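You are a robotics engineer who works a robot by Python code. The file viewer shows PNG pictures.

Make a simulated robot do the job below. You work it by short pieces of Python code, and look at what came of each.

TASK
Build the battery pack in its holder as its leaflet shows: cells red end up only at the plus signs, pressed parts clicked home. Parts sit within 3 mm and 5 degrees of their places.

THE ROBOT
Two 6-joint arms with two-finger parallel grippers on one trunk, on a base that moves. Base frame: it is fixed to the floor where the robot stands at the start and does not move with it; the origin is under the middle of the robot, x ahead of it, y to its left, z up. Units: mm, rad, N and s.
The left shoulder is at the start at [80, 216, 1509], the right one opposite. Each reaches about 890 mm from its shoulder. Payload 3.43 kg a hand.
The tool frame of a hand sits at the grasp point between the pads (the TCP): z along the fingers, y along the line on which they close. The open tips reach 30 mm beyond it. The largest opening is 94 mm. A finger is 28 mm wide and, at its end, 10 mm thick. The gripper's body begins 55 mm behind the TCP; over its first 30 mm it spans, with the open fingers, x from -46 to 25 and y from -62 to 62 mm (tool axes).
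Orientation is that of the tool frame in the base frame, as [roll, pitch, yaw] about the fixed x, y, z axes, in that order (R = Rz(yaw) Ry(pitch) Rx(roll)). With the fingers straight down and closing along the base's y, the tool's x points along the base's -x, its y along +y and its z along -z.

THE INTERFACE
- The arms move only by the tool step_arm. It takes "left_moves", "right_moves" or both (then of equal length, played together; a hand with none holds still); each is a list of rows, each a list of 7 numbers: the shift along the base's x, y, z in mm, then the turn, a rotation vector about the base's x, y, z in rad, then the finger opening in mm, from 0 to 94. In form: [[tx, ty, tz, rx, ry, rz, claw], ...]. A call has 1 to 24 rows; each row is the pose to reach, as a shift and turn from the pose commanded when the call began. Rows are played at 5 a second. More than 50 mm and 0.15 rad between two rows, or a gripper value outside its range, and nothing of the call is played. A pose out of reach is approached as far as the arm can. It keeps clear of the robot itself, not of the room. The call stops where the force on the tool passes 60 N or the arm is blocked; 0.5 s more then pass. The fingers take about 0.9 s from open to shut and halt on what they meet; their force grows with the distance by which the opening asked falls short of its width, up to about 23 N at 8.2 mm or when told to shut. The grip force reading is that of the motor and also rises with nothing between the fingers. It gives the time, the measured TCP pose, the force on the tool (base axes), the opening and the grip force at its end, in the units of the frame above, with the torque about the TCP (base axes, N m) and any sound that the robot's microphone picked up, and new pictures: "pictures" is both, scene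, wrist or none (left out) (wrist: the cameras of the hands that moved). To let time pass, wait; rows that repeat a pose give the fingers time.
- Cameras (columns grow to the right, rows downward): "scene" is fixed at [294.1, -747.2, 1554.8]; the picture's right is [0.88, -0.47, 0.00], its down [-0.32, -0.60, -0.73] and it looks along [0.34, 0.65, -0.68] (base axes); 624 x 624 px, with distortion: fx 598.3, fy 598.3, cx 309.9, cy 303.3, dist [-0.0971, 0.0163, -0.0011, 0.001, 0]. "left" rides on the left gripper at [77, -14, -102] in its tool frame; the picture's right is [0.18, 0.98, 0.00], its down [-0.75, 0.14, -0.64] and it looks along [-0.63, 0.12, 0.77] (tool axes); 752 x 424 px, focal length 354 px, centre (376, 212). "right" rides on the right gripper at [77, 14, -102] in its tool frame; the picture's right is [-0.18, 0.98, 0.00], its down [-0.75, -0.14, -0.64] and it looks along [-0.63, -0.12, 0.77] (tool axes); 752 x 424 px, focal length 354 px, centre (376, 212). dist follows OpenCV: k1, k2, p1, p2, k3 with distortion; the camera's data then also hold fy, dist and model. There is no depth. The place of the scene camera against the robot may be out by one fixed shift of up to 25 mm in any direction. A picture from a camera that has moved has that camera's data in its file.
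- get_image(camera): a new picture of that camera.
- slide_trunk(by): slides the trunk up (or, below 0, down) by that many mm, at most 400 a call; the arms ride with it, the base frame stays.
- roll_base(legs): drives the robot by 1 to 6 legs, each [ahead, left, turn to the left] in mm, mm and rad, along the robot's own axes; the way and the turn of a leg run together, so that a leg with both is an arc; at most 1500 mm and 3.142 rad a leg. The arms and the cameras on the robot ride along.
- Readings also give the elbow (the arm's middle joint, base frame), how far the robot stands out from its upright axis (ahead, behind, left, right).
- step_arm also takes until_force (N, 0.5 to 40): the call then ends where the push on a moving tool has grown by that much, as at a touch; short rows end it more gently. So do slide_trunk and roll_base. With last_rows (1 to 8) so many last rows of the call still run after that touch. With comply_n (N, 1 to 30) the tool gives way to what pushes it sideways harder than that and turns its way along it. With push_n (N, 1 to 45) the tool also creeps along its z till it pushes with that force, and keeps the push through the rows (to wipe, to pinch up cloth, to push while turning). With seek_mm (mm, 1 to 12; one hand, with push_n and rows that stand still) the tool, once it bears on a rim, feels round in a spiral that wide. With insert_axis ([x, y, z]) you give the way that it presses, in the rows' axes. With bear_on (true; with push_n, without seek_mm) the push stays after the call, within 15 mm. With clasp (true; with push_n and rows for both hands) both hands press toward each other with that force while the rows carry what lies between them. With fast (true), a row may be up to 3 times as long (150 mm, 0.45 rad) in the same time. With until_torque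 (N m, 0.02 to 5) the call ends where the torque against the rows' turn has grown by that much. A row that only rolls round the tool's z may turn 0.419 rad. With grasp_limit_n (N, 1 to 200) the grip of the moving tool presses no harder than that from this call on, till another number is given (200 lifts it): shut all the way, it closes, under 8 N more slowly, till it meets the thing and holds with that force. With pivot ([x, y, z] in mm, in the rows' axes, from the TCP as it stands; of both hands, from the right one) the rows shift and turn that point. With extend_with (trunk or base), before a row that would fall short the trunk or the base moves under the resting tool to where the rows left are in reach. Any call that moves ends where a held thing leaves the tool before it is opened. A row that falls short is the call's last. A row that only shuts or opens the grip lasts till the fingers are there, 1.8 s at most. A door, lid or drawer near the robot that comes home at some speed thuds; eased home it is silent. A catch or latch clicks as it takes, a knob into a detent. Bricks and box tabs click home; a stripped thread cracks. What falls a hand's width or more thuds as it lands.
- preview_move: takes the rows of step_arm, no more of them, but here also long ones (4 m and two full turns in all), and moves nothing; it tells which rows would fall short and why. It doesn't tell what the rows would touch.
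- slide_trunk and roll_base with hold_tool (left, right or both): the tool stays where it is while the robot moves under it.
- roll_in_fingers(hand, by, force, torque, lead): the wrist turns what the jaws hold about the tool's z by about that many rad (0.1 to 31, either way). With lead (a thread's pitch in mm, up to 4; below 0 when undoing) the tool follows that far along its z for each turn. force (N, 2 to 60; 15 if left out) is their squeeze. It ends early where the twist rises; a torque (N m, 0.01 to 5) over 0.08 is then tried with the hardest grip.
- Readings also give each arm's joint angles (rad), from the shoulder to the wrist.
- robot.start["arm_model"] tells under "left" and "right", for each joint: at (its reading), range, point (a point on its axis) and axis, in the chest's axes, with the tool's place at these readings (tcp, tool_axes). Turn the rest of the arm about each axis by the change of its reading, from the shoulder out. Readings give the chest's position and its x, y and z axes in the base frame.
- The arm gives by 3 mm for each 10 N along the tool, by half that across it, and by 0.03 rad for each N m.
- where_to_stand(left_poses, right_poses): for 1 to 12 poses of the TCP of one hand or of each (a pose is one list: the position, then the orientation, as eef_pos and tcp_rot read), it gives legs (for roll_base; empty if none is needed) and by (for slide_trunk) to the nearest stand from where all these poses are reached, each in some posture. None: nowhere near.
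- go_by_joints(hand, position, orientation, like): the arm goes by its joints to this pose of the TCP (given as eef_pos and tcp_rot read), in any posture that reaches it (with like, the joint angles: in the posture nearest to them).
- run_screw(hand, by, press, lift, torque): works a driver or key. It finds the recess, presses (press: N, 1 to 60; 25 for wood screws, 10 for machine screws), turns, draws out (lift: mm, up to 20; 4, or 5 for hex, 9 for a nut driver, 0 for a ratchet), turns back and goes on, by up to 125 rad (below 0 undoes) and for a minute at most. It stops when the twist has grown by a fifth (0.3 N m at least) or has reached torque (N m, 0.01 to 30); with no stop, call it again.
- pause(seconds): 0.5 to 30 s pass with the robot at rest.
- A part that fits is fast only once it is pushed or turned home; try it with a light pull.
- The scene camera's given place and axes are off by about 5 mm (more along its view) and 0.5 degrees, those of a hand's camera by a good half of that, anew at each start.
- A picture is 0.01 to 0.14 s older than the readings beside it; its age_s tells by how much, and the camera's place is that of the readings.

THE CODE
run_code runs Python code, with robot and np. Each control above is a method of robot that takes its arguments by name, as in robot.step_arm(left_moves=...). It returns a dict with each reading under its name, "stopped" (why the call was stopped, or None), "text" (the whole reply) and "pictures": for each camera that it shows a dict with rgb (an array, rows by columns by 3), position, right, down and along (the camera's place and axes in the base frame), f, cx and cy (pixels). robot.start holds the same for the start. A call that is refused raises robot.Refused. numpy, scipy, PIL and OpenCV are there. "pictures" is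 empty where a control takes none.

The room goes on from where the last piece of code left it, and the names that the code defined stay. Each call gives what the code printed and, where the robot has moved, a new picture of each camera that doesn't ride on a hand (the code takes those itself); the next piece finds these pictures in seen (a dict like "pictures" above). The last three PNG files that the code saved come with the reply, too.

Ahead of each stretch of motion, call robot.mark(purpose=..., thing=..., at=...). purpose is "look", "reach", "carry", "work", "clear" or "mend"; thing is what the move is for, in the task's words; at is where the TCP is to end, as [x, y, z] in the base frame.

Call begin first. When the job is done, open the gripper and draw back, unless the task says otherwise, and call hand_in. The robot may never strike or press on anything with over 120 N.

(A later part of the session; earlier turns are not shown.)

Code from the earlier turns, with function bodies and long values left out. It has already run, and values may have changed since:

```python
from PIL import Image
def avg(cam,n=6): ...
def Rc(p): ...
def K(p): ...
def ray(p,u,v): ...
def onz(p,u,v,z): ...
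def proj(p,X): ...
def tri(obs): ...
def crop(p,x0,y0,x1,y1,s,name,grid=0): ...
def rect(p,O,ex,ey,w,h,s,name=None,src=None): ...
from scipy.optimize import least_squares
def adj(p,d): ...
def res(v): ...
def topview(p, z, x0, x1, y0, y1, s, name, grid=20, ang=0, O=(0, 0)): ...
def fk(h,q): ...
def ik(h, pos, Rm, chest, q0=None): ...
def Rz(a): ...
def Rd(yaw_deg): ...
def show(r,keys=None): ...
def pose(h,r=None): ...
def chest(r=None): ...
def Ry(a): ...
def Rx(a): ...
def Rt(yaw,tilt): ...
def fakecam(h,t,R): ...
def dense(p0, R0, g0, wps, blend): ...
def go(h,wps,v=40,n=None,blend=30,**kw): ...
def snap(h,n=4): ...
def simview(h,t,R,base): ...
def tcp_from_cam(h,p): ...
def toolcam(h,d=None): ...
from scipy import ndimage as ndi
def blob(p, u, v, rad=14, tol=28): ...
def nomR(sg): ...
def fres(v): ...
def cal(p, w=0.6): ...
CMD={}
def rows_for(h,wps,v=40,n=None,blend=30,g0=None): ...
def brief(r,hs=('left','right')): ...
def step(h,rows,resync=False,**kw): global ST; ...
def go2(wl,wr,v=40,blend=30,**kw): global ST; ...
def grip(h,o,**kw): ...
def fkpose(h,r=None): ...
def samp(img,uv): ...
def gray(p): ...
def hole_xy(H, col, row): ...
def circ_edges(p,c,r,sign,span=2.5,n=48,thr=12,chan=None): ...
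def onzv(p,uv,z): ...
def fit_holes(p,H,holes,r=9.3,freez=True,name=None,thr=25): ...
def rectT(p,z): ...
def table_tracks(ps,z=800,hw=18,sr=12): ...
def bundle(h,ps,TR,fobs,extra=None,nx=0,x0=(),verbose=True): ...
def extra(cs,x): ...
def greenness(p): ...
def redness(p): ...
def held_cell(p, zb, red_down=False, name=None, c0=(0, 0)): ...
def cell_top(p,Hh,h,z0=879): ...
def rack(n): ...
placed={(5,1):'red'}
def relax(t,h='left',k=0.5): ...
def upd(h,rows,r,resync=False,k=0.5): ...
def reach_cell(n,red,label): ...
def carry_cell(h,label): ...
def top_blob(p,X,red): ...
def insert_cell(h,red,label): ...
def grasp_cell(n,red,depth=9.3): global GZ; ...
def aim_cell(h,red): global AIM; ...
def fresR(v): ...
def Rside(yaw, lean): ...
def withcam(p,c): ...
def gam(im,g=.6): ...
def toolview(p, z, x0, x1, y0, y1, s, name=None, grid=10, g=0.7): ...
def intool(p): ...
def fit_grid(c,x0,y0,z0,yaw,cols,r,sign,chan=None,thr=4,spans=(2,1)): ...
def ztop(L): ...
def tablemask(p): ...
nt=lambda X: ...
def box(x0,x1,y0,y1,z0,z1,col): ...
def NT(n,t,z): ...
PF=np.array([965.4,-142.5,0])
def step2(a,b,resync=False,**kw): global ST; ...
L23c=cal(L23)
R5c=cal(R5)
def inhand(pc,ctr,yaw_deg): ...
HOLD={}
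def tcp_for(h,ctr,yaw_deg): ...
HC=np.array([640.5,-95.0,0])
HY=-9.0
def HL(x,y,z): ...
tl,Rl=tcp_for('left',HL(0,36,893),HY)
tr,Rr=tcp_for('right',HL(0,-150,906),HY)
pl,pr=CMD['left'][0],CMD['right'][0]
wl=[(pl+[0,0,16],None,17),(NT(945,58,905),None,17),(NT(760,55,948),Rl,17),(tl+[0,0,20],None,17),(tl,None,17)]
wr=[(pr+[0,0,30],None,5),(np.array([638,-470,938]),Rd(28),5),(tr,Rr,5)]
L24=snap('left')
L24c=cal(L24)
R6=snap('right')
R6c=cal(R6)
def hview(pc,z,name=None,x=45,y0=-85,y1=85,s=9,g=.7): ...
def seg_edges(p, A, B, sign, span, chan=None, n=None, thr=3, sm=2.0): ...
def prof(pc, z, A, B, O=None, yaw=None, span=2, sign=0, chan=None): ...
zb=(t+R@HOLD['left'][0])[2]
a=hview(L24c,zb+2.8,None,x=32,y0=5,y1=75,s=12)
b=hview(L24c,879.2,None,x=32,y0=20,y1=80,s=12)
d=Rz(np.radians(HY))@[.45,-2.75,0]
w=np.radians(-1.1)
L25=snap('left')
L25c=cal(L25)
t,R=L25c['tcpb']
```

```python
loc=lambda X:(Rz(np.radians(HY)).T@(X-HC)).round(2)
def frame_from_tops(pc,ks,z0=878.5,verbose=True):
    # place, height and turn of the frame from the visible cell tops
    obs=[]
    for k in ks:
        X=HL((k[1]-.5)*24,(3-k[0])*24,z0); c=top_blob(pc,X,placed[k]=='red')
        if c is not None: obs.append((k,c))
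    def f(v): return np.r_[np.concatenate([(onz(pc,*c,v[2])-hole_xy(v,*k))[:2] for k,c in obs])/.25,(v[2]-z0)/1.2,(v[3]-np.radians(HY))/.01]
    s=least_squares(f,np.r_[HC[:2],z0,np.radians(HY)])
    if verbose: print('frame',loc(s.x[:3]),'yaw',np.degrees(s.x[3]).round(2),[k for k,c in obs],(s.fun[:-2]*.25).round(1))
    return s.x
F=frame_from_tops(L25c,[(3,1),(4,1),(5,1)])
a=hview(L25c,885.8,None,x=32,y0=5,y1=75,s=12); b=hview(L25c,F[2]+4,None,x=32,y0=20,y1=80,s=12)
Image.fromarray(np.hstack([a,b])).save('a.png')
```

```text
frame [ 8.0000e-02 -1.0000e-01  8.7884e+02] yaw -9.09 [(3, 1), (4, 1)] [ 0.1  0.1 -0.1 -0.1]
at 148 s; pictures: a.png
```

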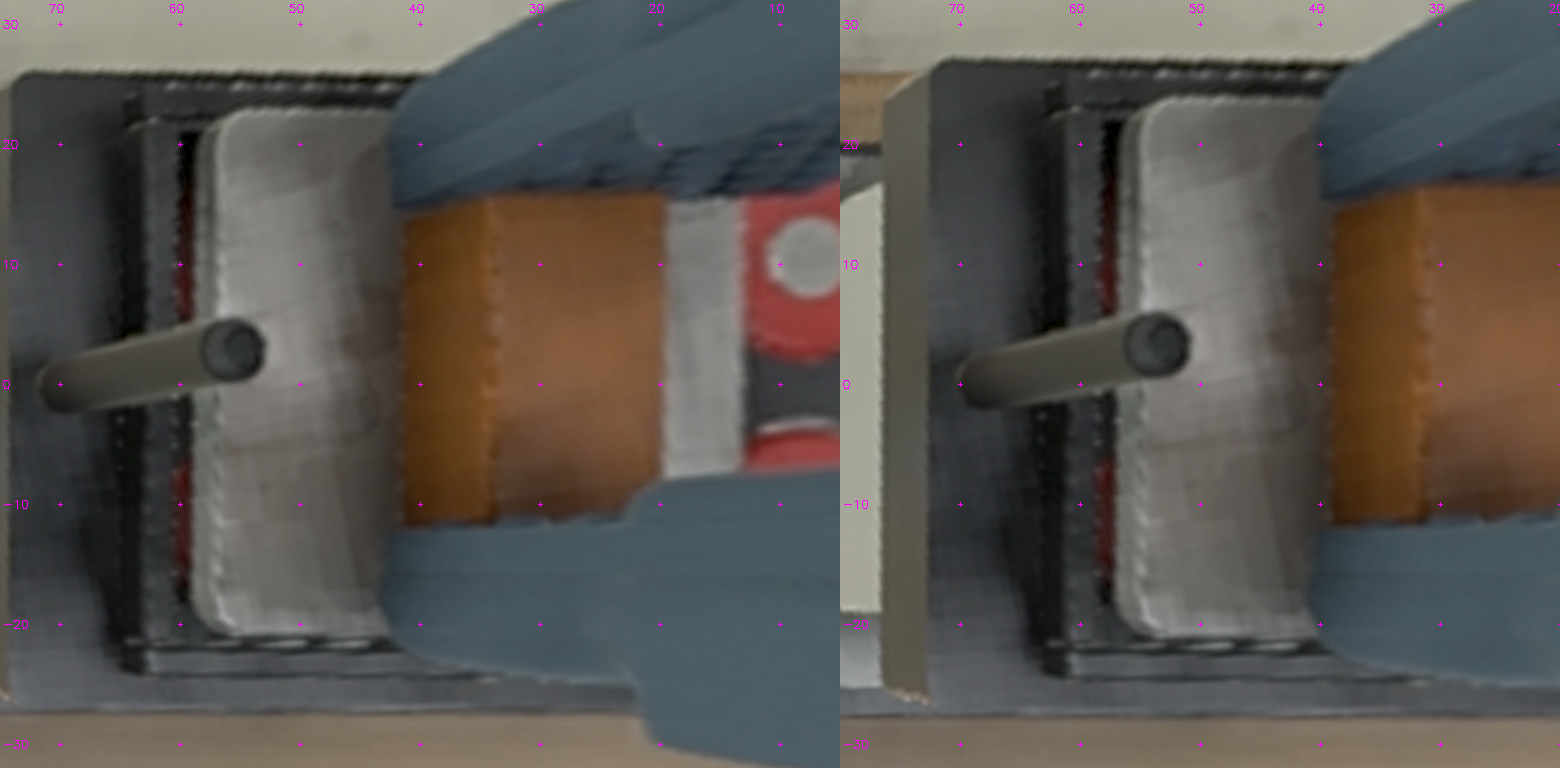

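```python
d=Rz(np.radians(HY))@[-.6,1.1,0]; w=np.radians(.15)
r=step('left',[[d[0],d[1],z,0,0,w,17] for z in (0.4,0,-1.5,-3,-4.2,-5.2)],until_force=3)
L26=snap('left'); L26c=cal(L26); t,R=L26c['tcpb']; zb=(t+R@HOLD['left'][0])[2]; print(t,zb)
F=frame_from_tops(L26c,[(3,1),(4,1),(5,1)])
a=hview(L26c,zb+2.8,None,x=32,y0=5,y1=75,s=12); b=hview(L26c,F[2]+4,None,x=32,y0=20,y1=80,s=12)
Image.fromarray(np.hstack([a,b])).save('a.png')
```

```text
left t 150.0 pos [645.8, -57.3, 915.6] rot [3.139, 0.211, 1.398] F [0.0, -0.1, 2.2] T [0.01, 0.0, -0.02] open 25.1 grip 19.3
  stopped: stopped in row 6 (left hand): the force on the tool changed by as much as was asked; the commanded pose now lies on the row's line, as far along as the tool got {'stopped in row 6 (left hand)': "the force on the tool changed by as much as was asked; the commanded pose now lies on the row's line, as far along as the tool got"}
   meas-cmd [-0.5  0.4  2.6] [ 0.001  -0.0002 -0.0026]
[645.78710155 -57.65424179 916.06800387] 880.4558758092891
frame [-3.00e-02 -5.70e-01  8.79e+02] yaw -9.05 [(3, 1), (4, 1)] [ 0.   0.1 -0.  -0.1]
at 150 s; pictures: scene, a.png
```

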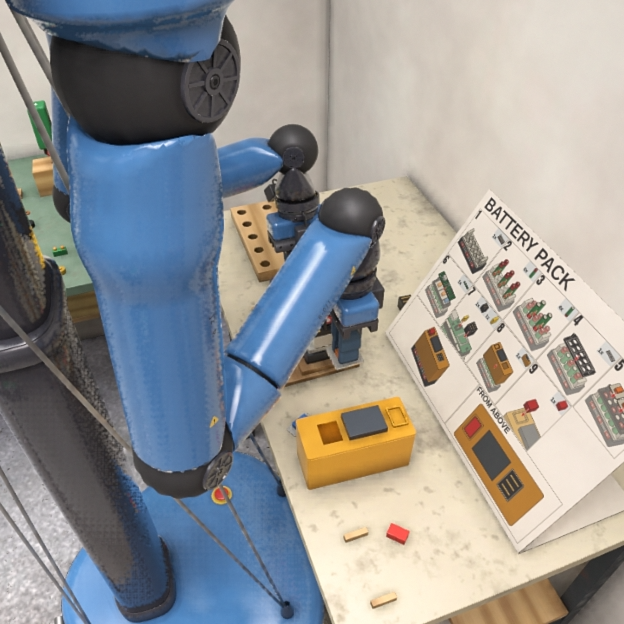

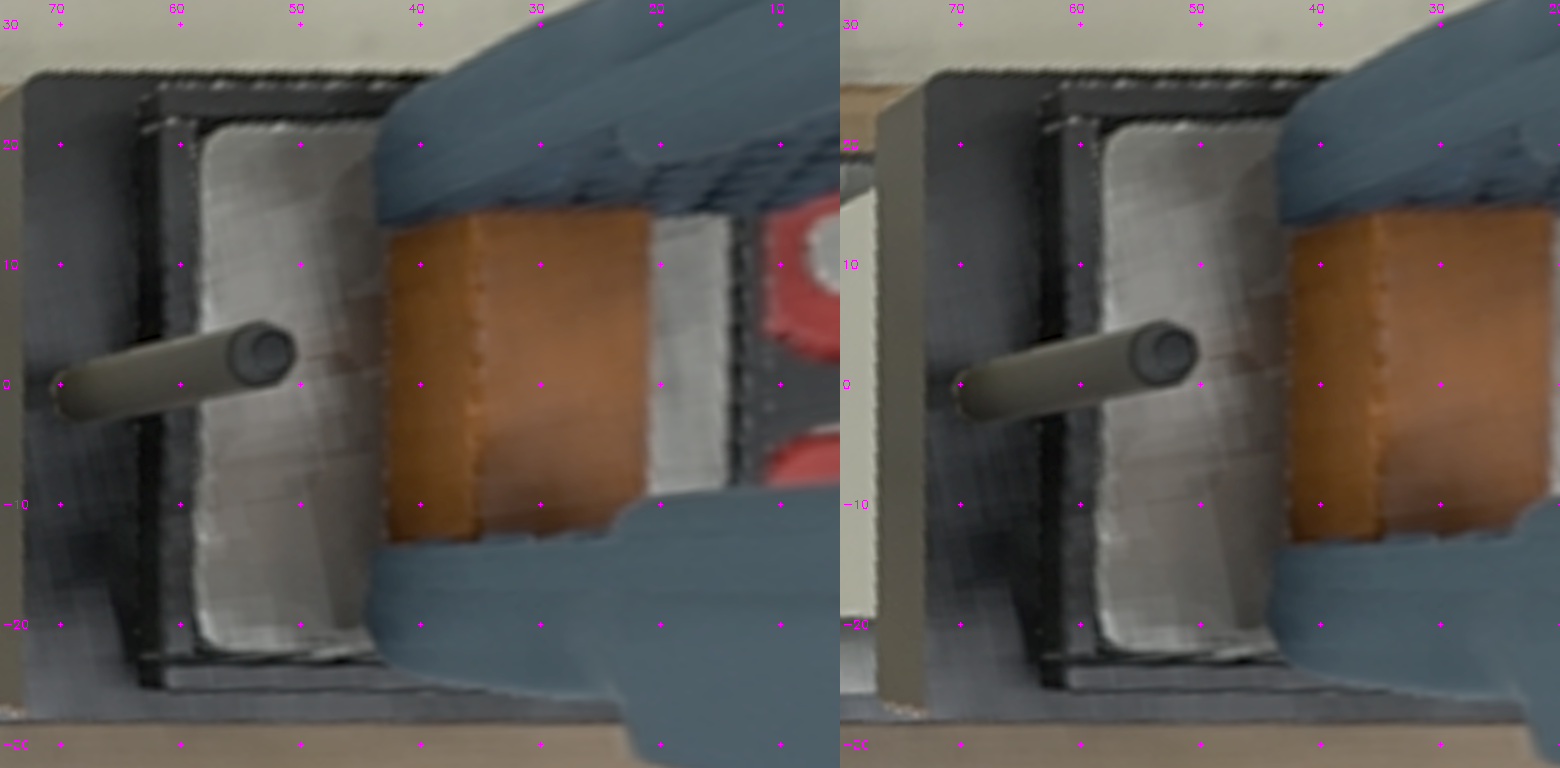

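```python
robot.mark(purpose='clear',thing='far orange plate',at=(CMD['left'][0]+[0,0,30]).tolist())
step('left',[[0,0,0.8,0,0,0,30]]*3)
# the right plate in its hand, with the true thickness
t,R=R6c['tcpb']; zb=(t+R@HOLD['right'][0])[2]; c=t+R@HOLD['right'][0]; print(c)
topview(R6c,zb+2.8,-30,30,-30,30,12,'c.png',10,np.radians(HY),c[:2])
pl=CMD['left'][0]; tr,Rr=tcp_for('right',HL(1.0,-12,892),HY)
robot.mark(purpose='carry',thing='near orange plate (left hand on to the board)',at=(tr-[0,0,14]).tolist())
a=rows_for('left',[(pl+[0,0,30],None,30),((755,12,935),Rd(-100.4),36),((769.5,19.1,880),None,36)],v=36,blend=[12,25])
b=rows_for('right',[(tr+[0,0,14],Rr,5),(tr,None,5)],n=len(a)-1,blend=10); b=np.vstack([[[0,0,0,0,0,0,5]]*3,b]); a=np.vstack([a,a[-1:],a[-1:]])
step2(a,b)
R7=snap('right'); R7c=cal(R7); L27=snap('left'); L27c=cal(L27)
crop(R7,0,0,752,424,2,'a.png'); hview(R7c,878.5,'b.png',g=.8);
```

```text
left t 151.2 pos [647.1, -56.9, 915.5] rot [3.139, 0.211, 1.398] F [0.8, -0.1, -0.5] T [-0.02, 0.02, 0.01] open 30.2 grip 0.1
  stopped: None {'left_mean force': [-0.13, -0.46, -0.24], 'right_mean force': [-0.25, -0.39, -0.25]}
   meas-cmd [ 1.3  0.4 -0.9] [-0.  0.  0.]
[ 616.53177445 -242.40286981  904.5990005 ]
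left t 153.7 pos [770.4, 19.4, 881.1] rot [-3.138, -0.003, 1.388] F [-0.2, 0.1, -0.3] T [0.02, -0.03, 0.01] open 36.5 grip 0.0
right t 153.7 pos [639.0, -108.2, 925.5] rot [-3.137, 0.002, 2.983] F [0.8, 0.1, 0.2] T [0.03, 0.01, 0.01] open 13.1 grip 19.0
   meas-cmd [0.9 0.3 1.1] [ 0.0036  0.003  -0.0013]
   meas-cmd [ 0.1 -1.6  0.1] [-0.003   0.0033  0.0018]
at 154 s; pictures: scene, c.png, a.png, b.png
```

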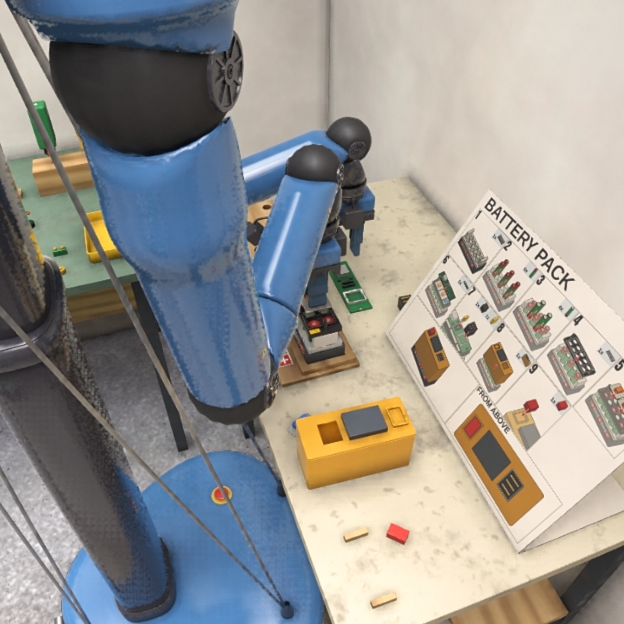

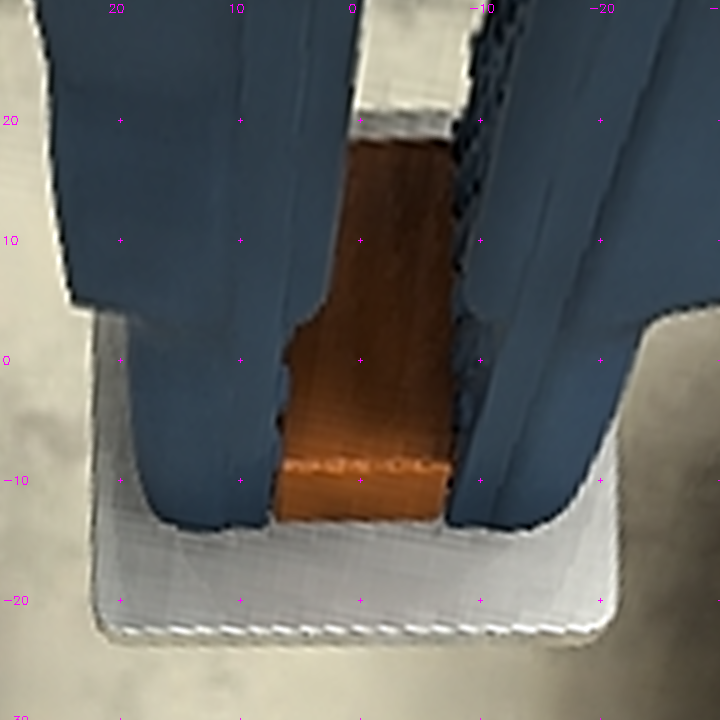

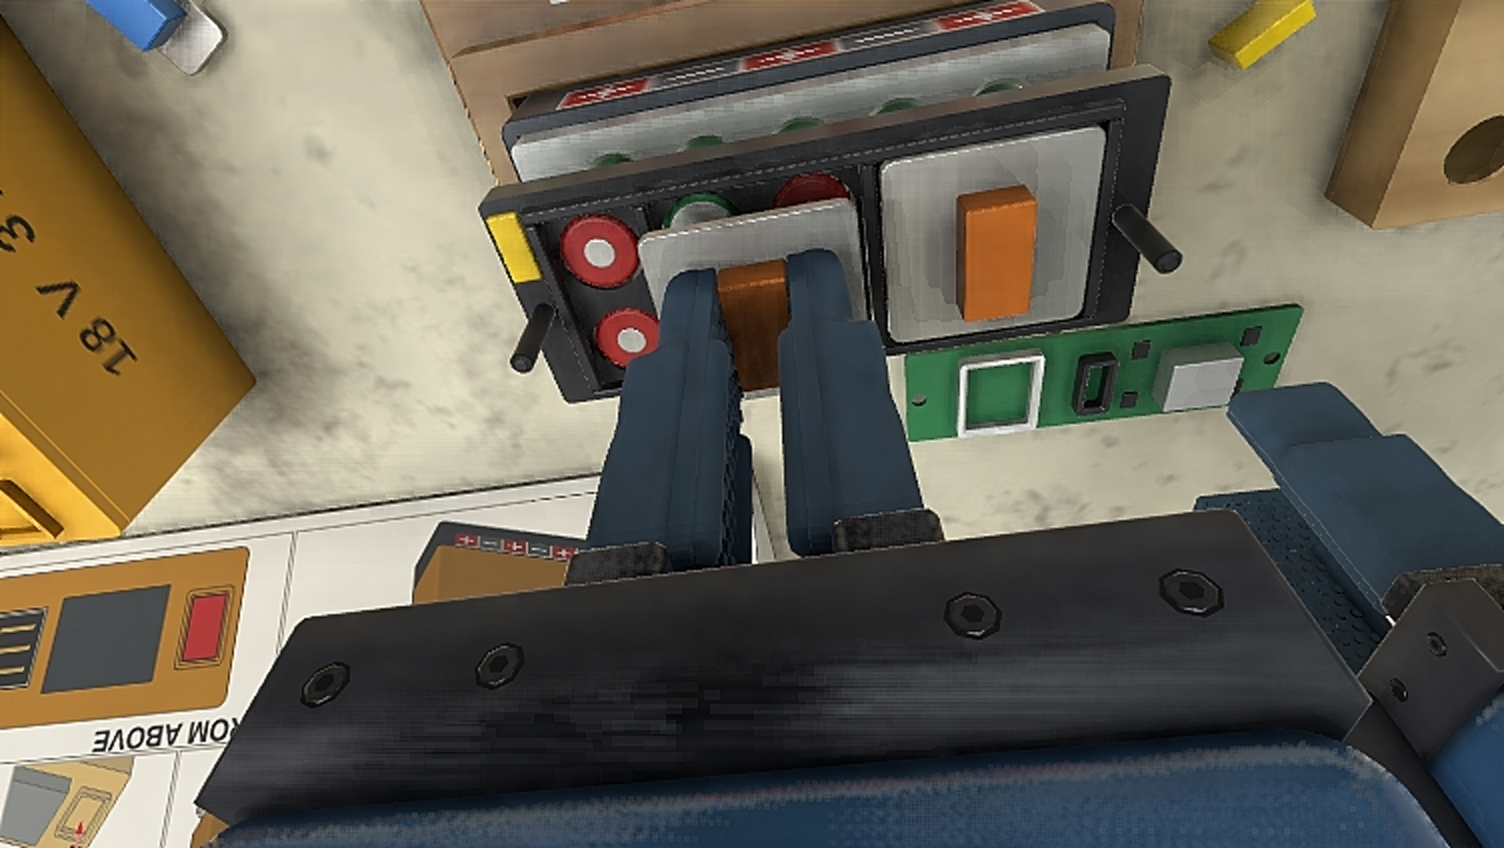

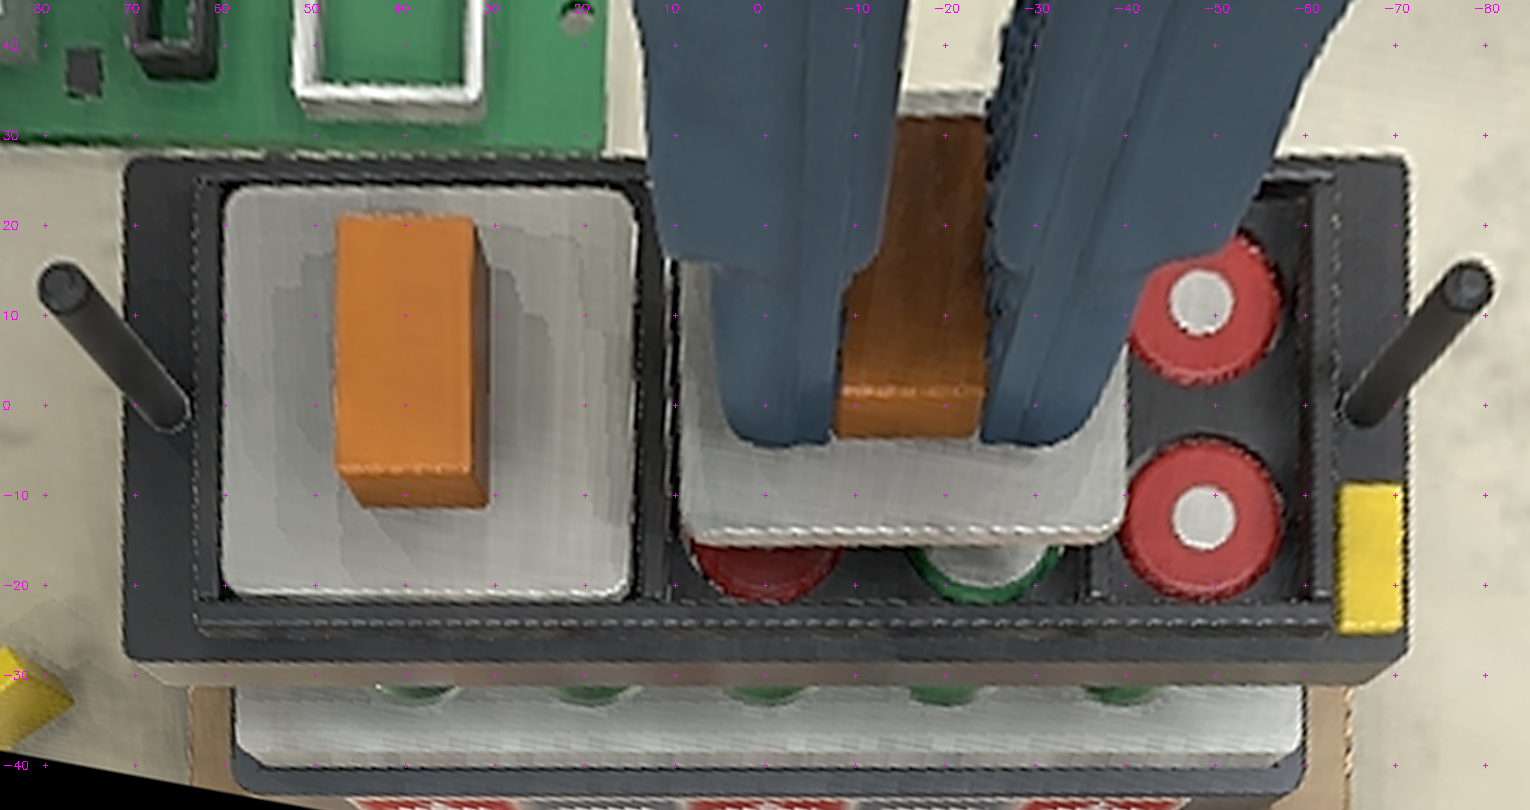

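```python
t,R=R7c['tcpb']; c=loc(t+R@HOLD['right'][0])+[-.75,.35,0]; print(c)
a=hview(R7c,c[2]+2.8,None,x=32,y0=-45,y1=20,s=12); b=hview(R7c,883.3,None,x=32,y0=-45,y1=20,s=12)
Image.fromarray(np.hstack([a,b])).save('a.png')
print(frame_from_tops(R7c,[(5,0),(5,1)]))
for z in (878.5,879.5): print(z,prof(R7c,z,(-20,71.4),(20,71.4)),prof(R7c,z,(-20,-71.6),(20,-71.6)),prof(R7c,z,(27.6,20),(27.6,65)),prof(R7c,z,(27.6,-68),(27.6,-58)),prof(R7c,z,(-28.6,-65),(-28.6,-5),span=1),prof(R7c,z,(-28.6,5),(-28.6,65),span=1))
```

```text
[ 5.6000e-01 -1.3680e+01  8.9232e+02]
frame [-7.400e-01 -5.500e-01  8.785e+02] yaw -8.79 [(5, 0), (5, 1)] [-0.  -0.1  0.   0.1]
[ 6.39686689e+02 -9.54310129e+01  8.78500156e+02 -1.53459453e-01]
878.5 (array([ 0. , 71.4]), 0.44, 39) (array([ -0.51, -71.5 ]), 0.42, 39) (array([27.5, 42.5]), 0.06, 45) (array([ 27.8, -63. ]), 0.04, 10) (array([-28.6, -35. ]), 0.04, 60) (array([-28.6,  35. ]), 0.05, 60)
879.5 (array([ 0. , 70.9]), 0.51, 39) (array([ -0.51, -71.1 ]), 0.47, 39) (array([26.8, 42.5]), 0.16, 45) (array([ 27.1, -63. ]), 0.04, 10) (array([-28.9, -35. ]), 0.02, 60) (array([-28.9,  35. ]), 0.04, 60)
at 154 s; pictures: a.png
```

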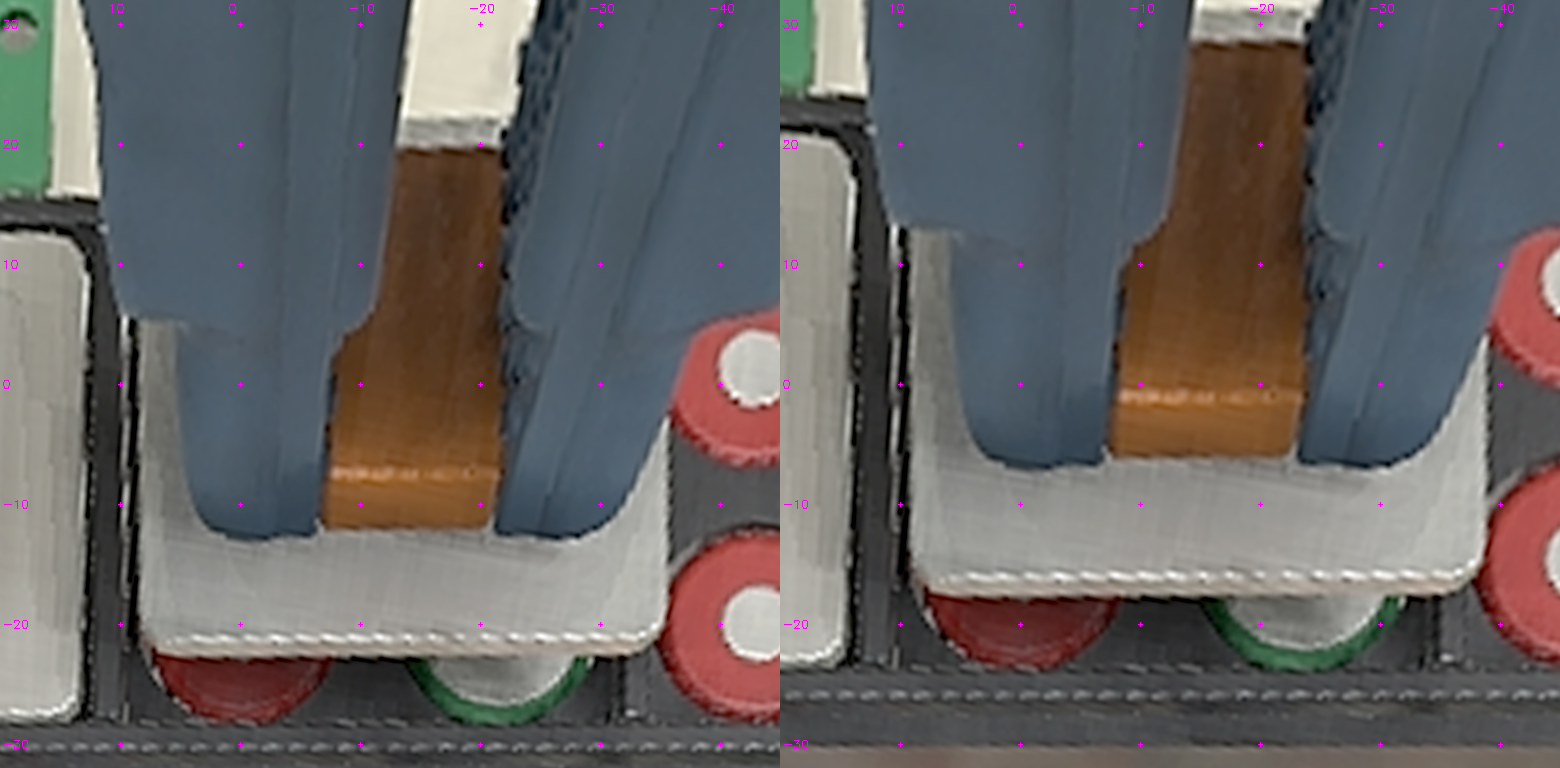

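```python
def frame_edges(pc,z0=879,sides=('L','R','far','near'),far=((20,65),(-68,-58)),near=((-65,-5),(5,65)),ends=(-20,20),F0=(0,0),verbose=True):
    # frame outline (142 x 56) from its top edges; returns local x,y,z,yaw
    v=np.array([F0[0],F0[1],z0,0.])
    for span in (2.2,1.0):
        O=HL(v[0],v[1],v[2]); Rm=Rz(np.radians(HY)+v[3]); W=lambda a:O+Rm@np.r_[a,0]; E=[]
        if 'L' in sides: E.append((1,71,seg_edges(pc,W((ends[0],71)),W((ends[1],71)),1,span)[0]))
        if 'R' in sides: E.append((1,-71,seg_edges(pc,W((ends[0],-71)),W((ends[1],-71)),-1,span)[0]))
        if 'far' in sides: E+=[(0,27.9,seg_edges(pc,W((28,a)),W((28,b)),-1,span)[0]) for a,b in far]
        if 'near' in sides: E+=[(0,-27.9,seg_edges(pc,W((-28,a)),W((-28,b)),1,span*.7)[0]) for a,b in near]
        def f(v): return np.r_[np.concatenate([((onzv(pc,uv,v[2])-HL(*v[:3]))@Rz(np.radians(HY)+v[3]))[:,ax]-val for ax,val,uv in E if len(uv)]),(v[2]-z0)*.3]
        s=least_squares(f,v,loss='cauchy',f_scale=.2); v=s.x
    if verbose: print('frame',v[:3].round(2),'yaw',np.degrees(v[3]).round(2),[len(e[2]) for e in E],(abs(s.fun)<.3).sum())
    return v
F=frame_edges(R7c,F0=(-.9,0)); PO=np.array([-.75,.35,0])
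d=Rz(np.radians(HY))@np.r_[(F[:2]+[0,-12]-c[:2]),0]; print(d)
step('right',[[d[0],d[1],z,0,0,0,5] for z in (-3.5,-6.5,-7.3)])
R8=snap('right'); R8c=cal(R8); F=frame_edges(R8c,F0=(-.9,0),far=((25,65),(-68,-60)))
t,R=R8c['tcpb']; c=loc(t+R@HOLD['right'][0])+PO; print('plate',c,'err',F[:2]+[0,-12]-c[:2],c[2]-F[2])
hview(R8c,F[2]+4,'b.png',g=.8);
```

```text
frame [-1.0100e+00 -5.0000e-02  8.7948e+02] yaw 0.04 [39, 37, 44, 10, 60, 60] 243
[-1.29852885  1.85542459  0.        ]
right t 154.6 pos [638.6, -105.3, 916.4] rot [-3.137, 0.002, 2.982] F [-0.2, -1.4, 1.6] T [0.06, -0.02, -0.01] open 13.1 grip 19.6
   meas-cmd [ 1.   0.2 -1.7] [-0.0015  0.0017 -0.0001]
frame [-3.4000e-01  3.7000e-01  8.7813e+02] yaw -0.03 [37, 35, 39, 7, 59, 60] 217
plate [ -0.93 -10.89 882.72] err [ 0.59112223 -0.7424016 ] 4.58862909025197
at 155 s; pictures: scene, b.png
```

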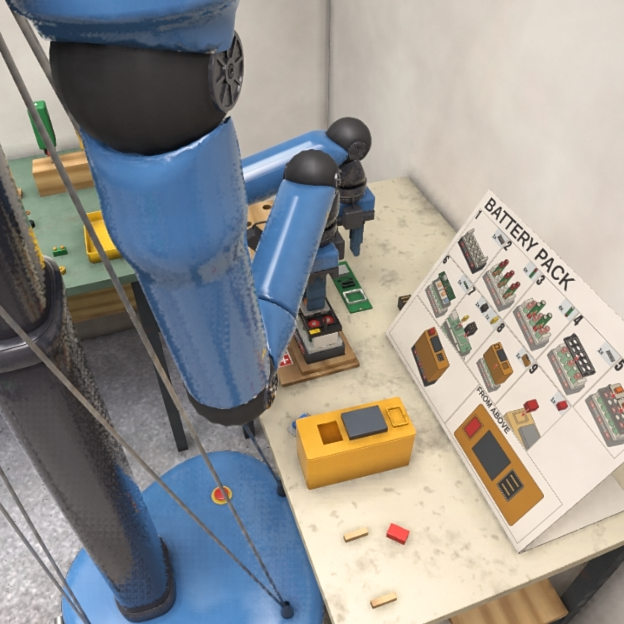

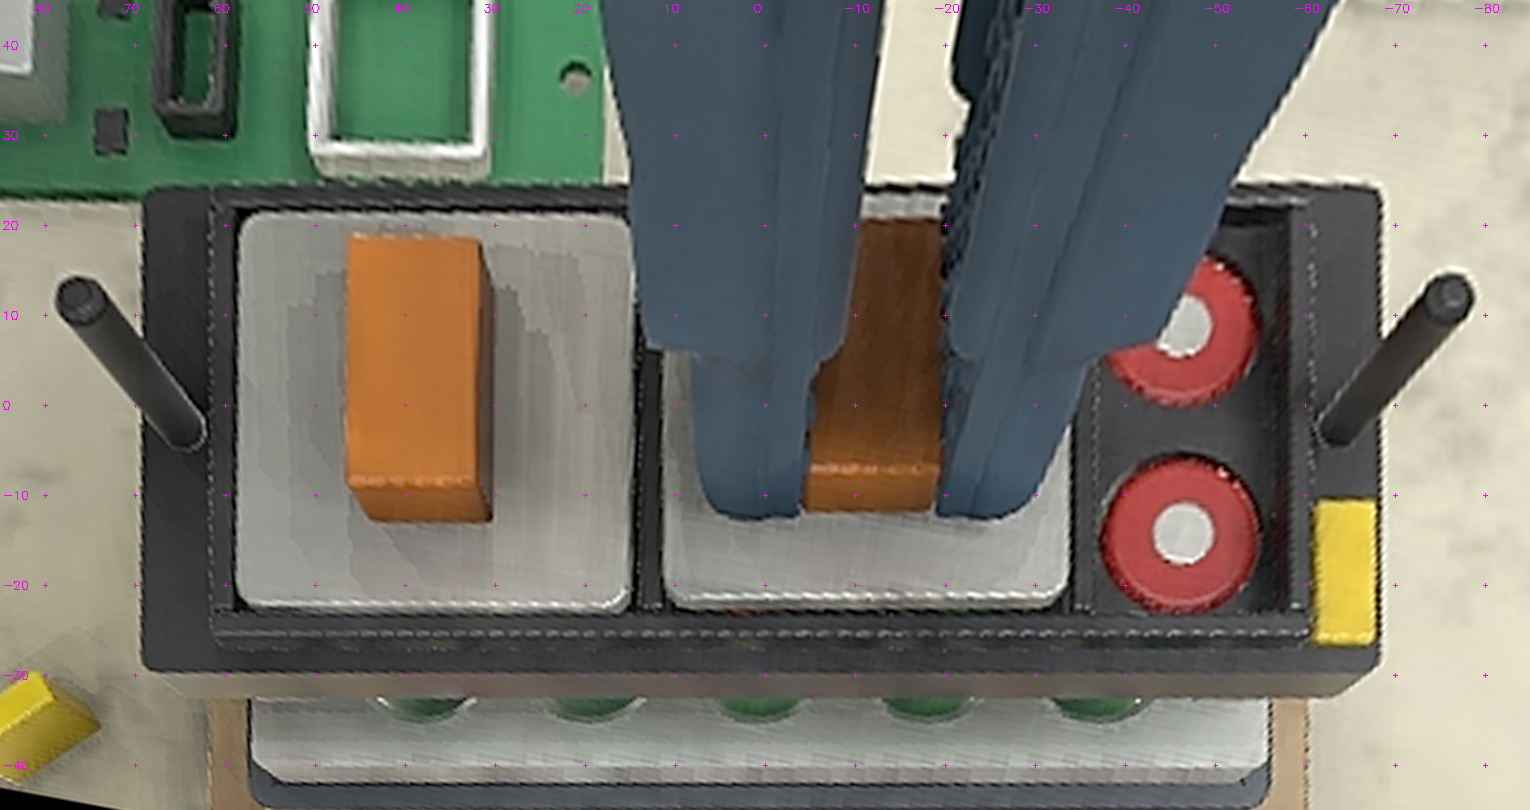

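```python
d=Rz(np.radians(HY))@[.25,-.7,0]
r=step('right',[[d[0],d[1],z,0,0,0,5] for z in (0.4,-.8,-2,-3.2,-4.4,-5.2)],until_force=3.5)
R9=snap('right'); R9c=cal(R9); F=frame_edges(R9c,F0=(-.5,0),far=((25,65),(-68,-60)))
t,R=R9c['tcpb']; c=loc(t+R@HOLD['right'][0])+PO; print('plate',c,'err',F[:2]+[0,-12]-c[:2],c[2]-F[2])
hview(R9c,F[2]+4,'b.png',g=.8);
```

```text
right t 156.1 pos [638.1, -105.8, 916.3] rot [-3.137, 0.0, 2.983] F [0.0, 0.0, 0.7] T [0.01, 0.02, 0.0] open 13.1 grip 19.3
  stopped: stopped in row 5 (right hand): the force on the tool changed by as much as was asked; the commanded pose now lies on the row's line, as far along as the tool got {'stopped in row 5 (right hand)': "the force on the tool changed by as much as was asked; the commanded pose now lies on the row's line, as far along as the tool got"}
   meas-cmd [-0.2  0.3  4.2] [-0.0004  0.0028  0.001 ]
frame [-4.4000e-01  7.2000e-01  8.7841e+02] yaw -0.01 [39, 37, 39, 7, 60, 59] 226
plate [ -1.57 -10.96 882.21] err [ 1.12835609 -0.32399574] 3.79992375607344
at 156 s; pictures: scene, b.png
```

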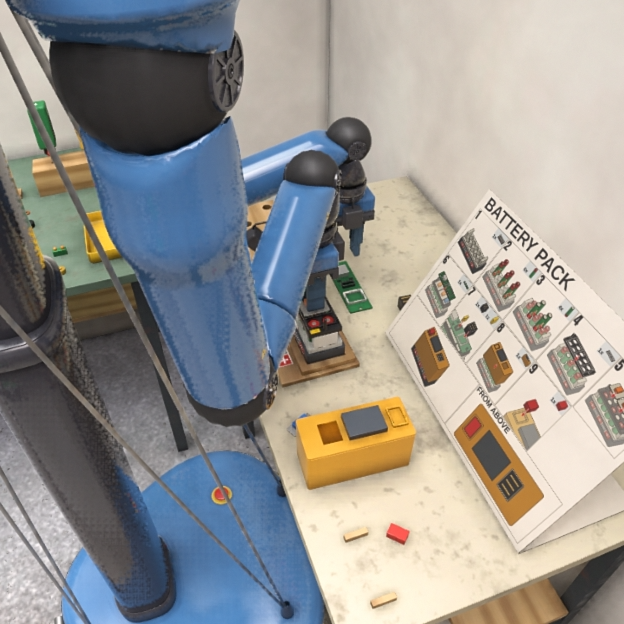

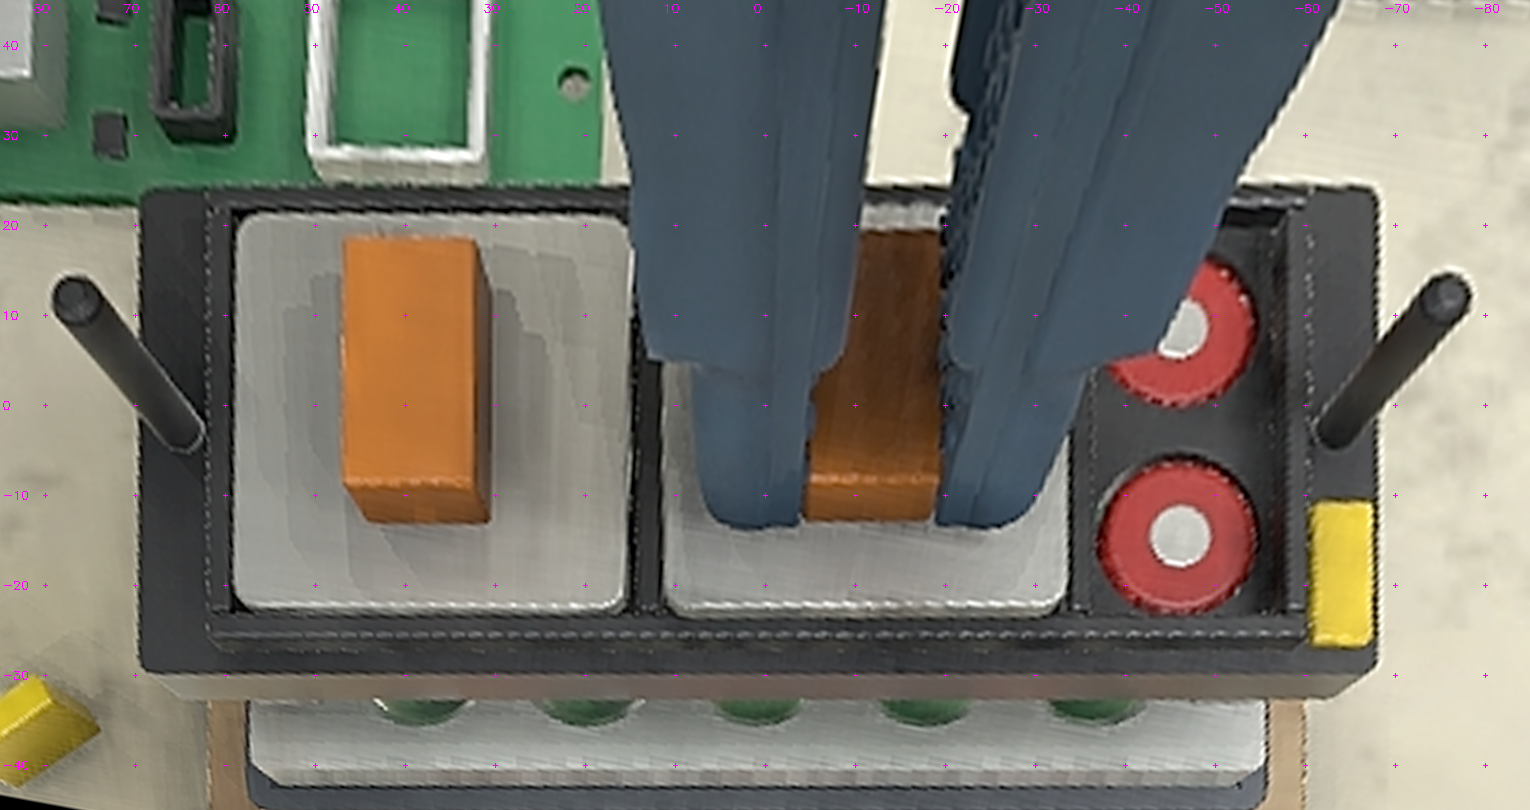

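```python
d=Rz(np.radians(HY))@[1.25,-.4,0]
r=step('right',[[d[0],d[1],z,0,0,0,5] for z in (0.3,0,-1.2,-2.4,-3.6,-4.6)],until_force=3.5)
R9=snap('right'); R9c=cal(R9); F=frame_edges(R9c,F0=(-.5,0),far=((25,65),(-68,-60)))
t,R=R9c['tcpb']; c=loc(t+R@HOLD['right'][0])+PO; print('plate',c,'err',F[:2]+[0,-12]-c[:2],c[2]-F[2])
hview(R9c,F[2]+4,'b.png',g=.8);
```

```text
right t 157.6 pos [637.8, -106.5, 915.2] rot [-3.137, 0.0, 2.983] F [-0.1, -0.2, 1.3] T [0.02, -0.02, -0.01] open 13.1 grip 19.1
  stopped: stopped in row 5 (right hand): the force on the tool changed by as much as was asked; the commanded pose now lies on the row's line, as far along as the tool got {'stopped in row 5 (right hand)': "the force on the tool changed by as much as was asked; the commanded pose now lies on the row's line, as far along as the tool got"}
   meas-cmd [-1.5 -0.1  3.5] [0. 0. 0.]
frame [-6.9000e-01  5.0000e-01  8.7846e+02] yaw -0.04 [39, 39, 39, 8, 59, 59] 220
plate [ -1.02 -11.87 882.15] err [0.32984788 0.36865826] 3.687824384848909
at 158 s; pictures: scene, b.png
```

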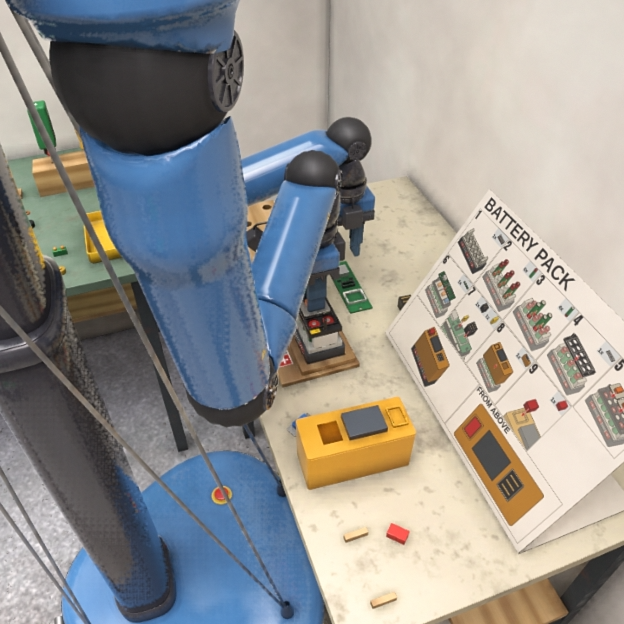

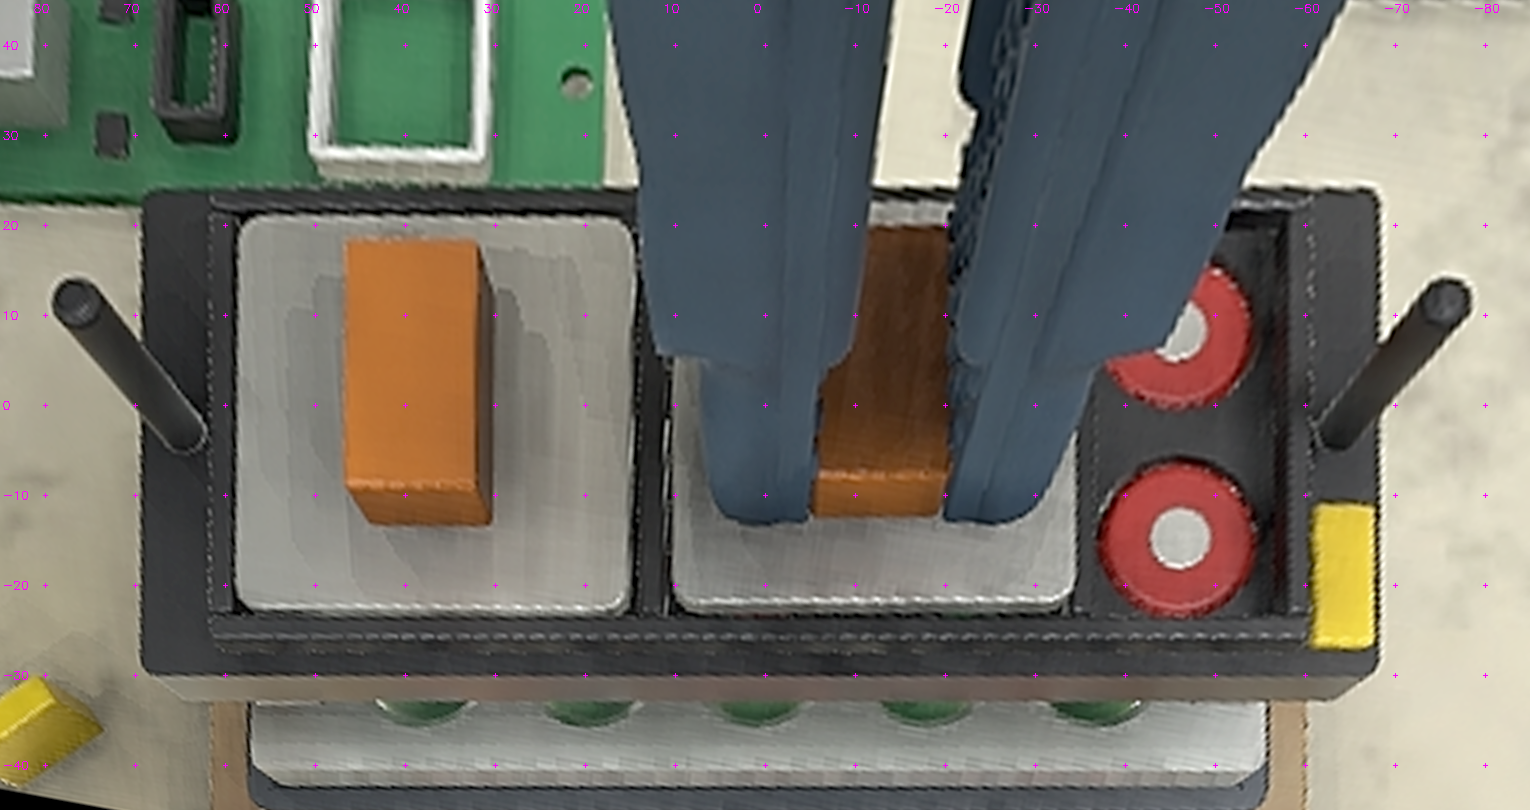

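```python
d=Rz(np.radians(HY))@[.45,.6,0]
r=step('right',[[d[0],d[1],z,0,0,0,5] for z in (0.3,0,-1.2,-2.4,-3.4,-4.2)],until_force=4)
R9=snap('right'); R9c=cal(R9); F=frame_edges(R9c,F0=(-.5,0),far=((25,65),(-68,-60)))
t,R=R9c['tcpb']; c=loc(t+R@HOLD['right'][0])+PO; print('plate',c,'err',F[:2]+[0,-12]-c[:2],c[2]-F[2])
hview(R9c,F[2]+4,'b.png',g=.8);
```

```text
right t 159.2 pos [639.3, -105.5, 916.2] rot [-3.137, 0.002, 2.983] F [0.9, 0.4, 1.5] T [0.0, -0.07, -0.02] open 13.1 grip 19.5
  stopped: stopped in row 6 (right hand): the force on the tool changed by as much as was asked; the commanded pose now lies on the row's line, as far along as the tool got {'stopped in row 6 (right hand)': "the force on the tool changed by as much as was asked; the commanded pose now lies on the row's line, as far along as the tool got"}
   meas-cmd [1.  0.5 5.2] [-0.0003 -0.002  -0.    ]
frame [1.6000e-01 9.1000e-01 8.7869e+02] yaw -0.25 [39, 39, 40, 8, 59, 59] 239
plate [ 4.0000e-02 -1.0280e+01  8.8246e+02] err [ 0.11507754 -0.80763341] 3.770412971754581
at 159 s; pictures: scene, b.png
```

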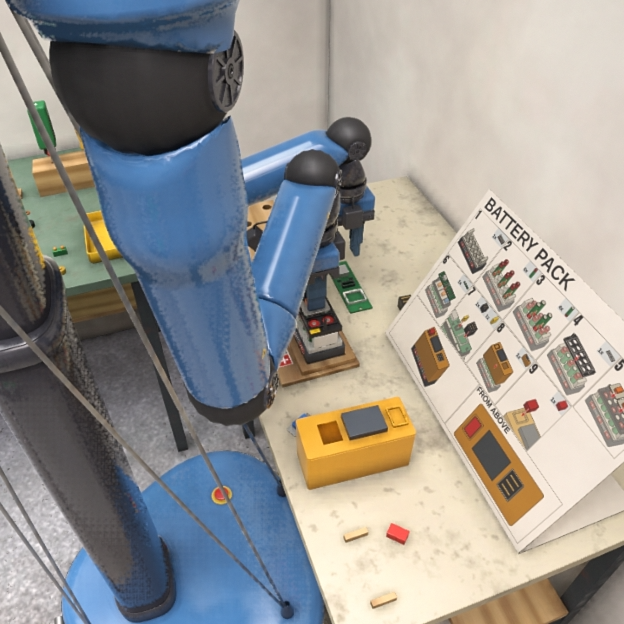

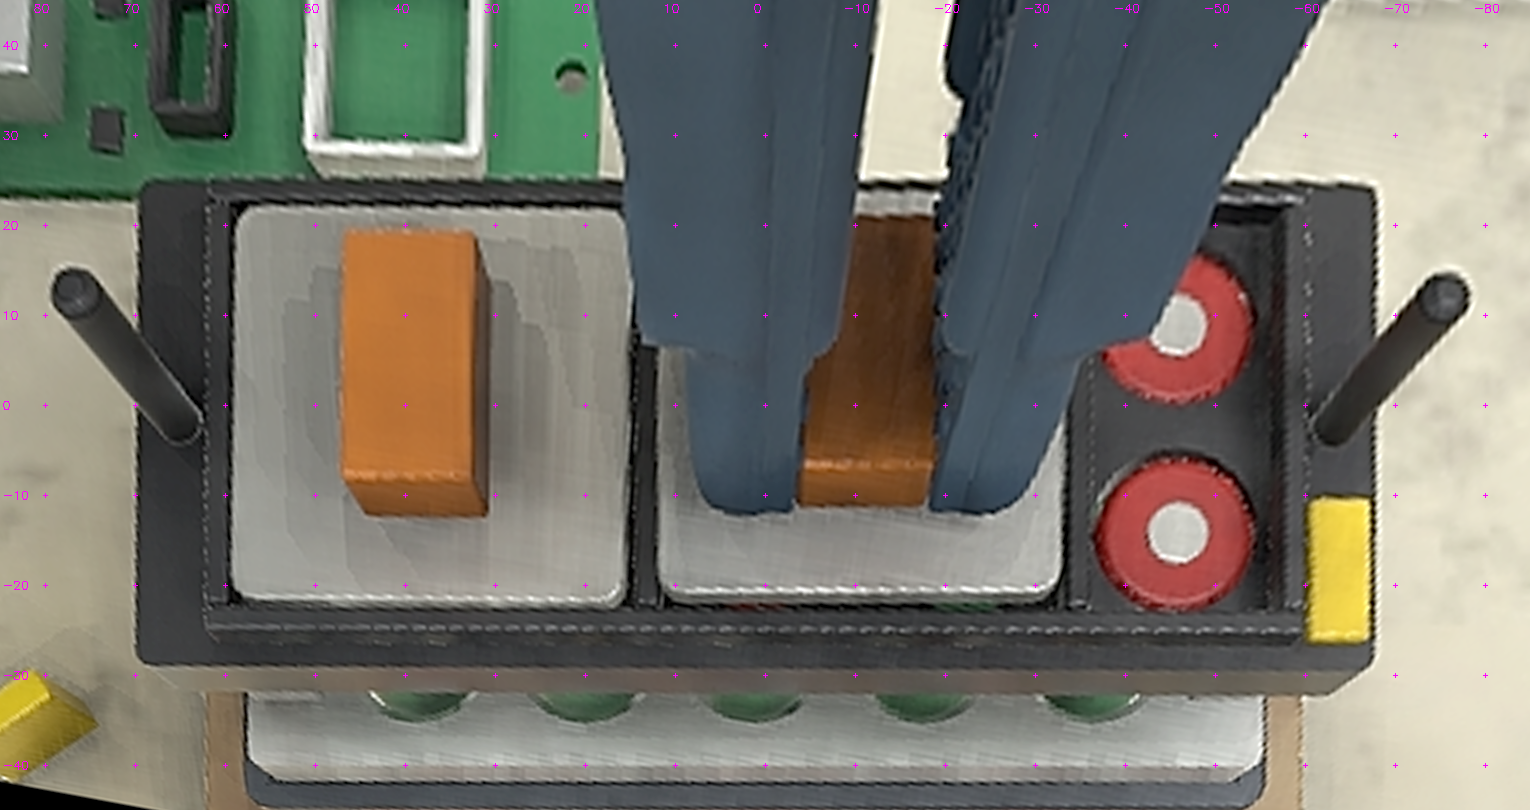

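```python
rows=[[*(Rz(np.radians(HY))@[0,y,0]),0,0,np.radians(-.15),5] for y in (-.15,-.3,-.45,-.6,-.75,-.9,-1.0,-1.0,-1.0)]
r=step('right',rows,resync=True,push_n=2)
R9=snap('right'); R9c=cal(R9); F=frame_edges(R9c,F0=(-.5,0),far=((25,65),(-68,-60)))
t,R=R9c['tcpb']; c=loc(t+R@HOLD['right'][0])+PO; print('plate',c,'err',F[:2]+[0,-12]-c[:2],c[2]-F[2])
hview(R9c,F[2]+4,'b.png',g=.8);
```

```text
right t 161.5 pos [639.0, -105.3, 915.0] rot [-3.137, 0.002, 2.983] F [-0.1, 0.6, 0.0] T [0.03, 0.03, -0.01] open 13.1 grip 19.3
  stopped: None {'left_mean force': [-0.12, -0.34, 0.36], 'right_mean force': [-0.07, -0.11, -0.17]}
   meas-cmd [-0.1  1.2 -1.2] [0.     0.     0.0026]
frame [8.0000e-02 7.3000e-01 8.7921e+02] yaw -0.26 [39, 38, 40, 8, 60, 59] 235
plate [ 1.0000e-01 -1.0980e+01  8.8168e+02] err [-0.02376594 -0.28713175] 2.4676616481236806
at 161 s; pictures: scene, b.png
```

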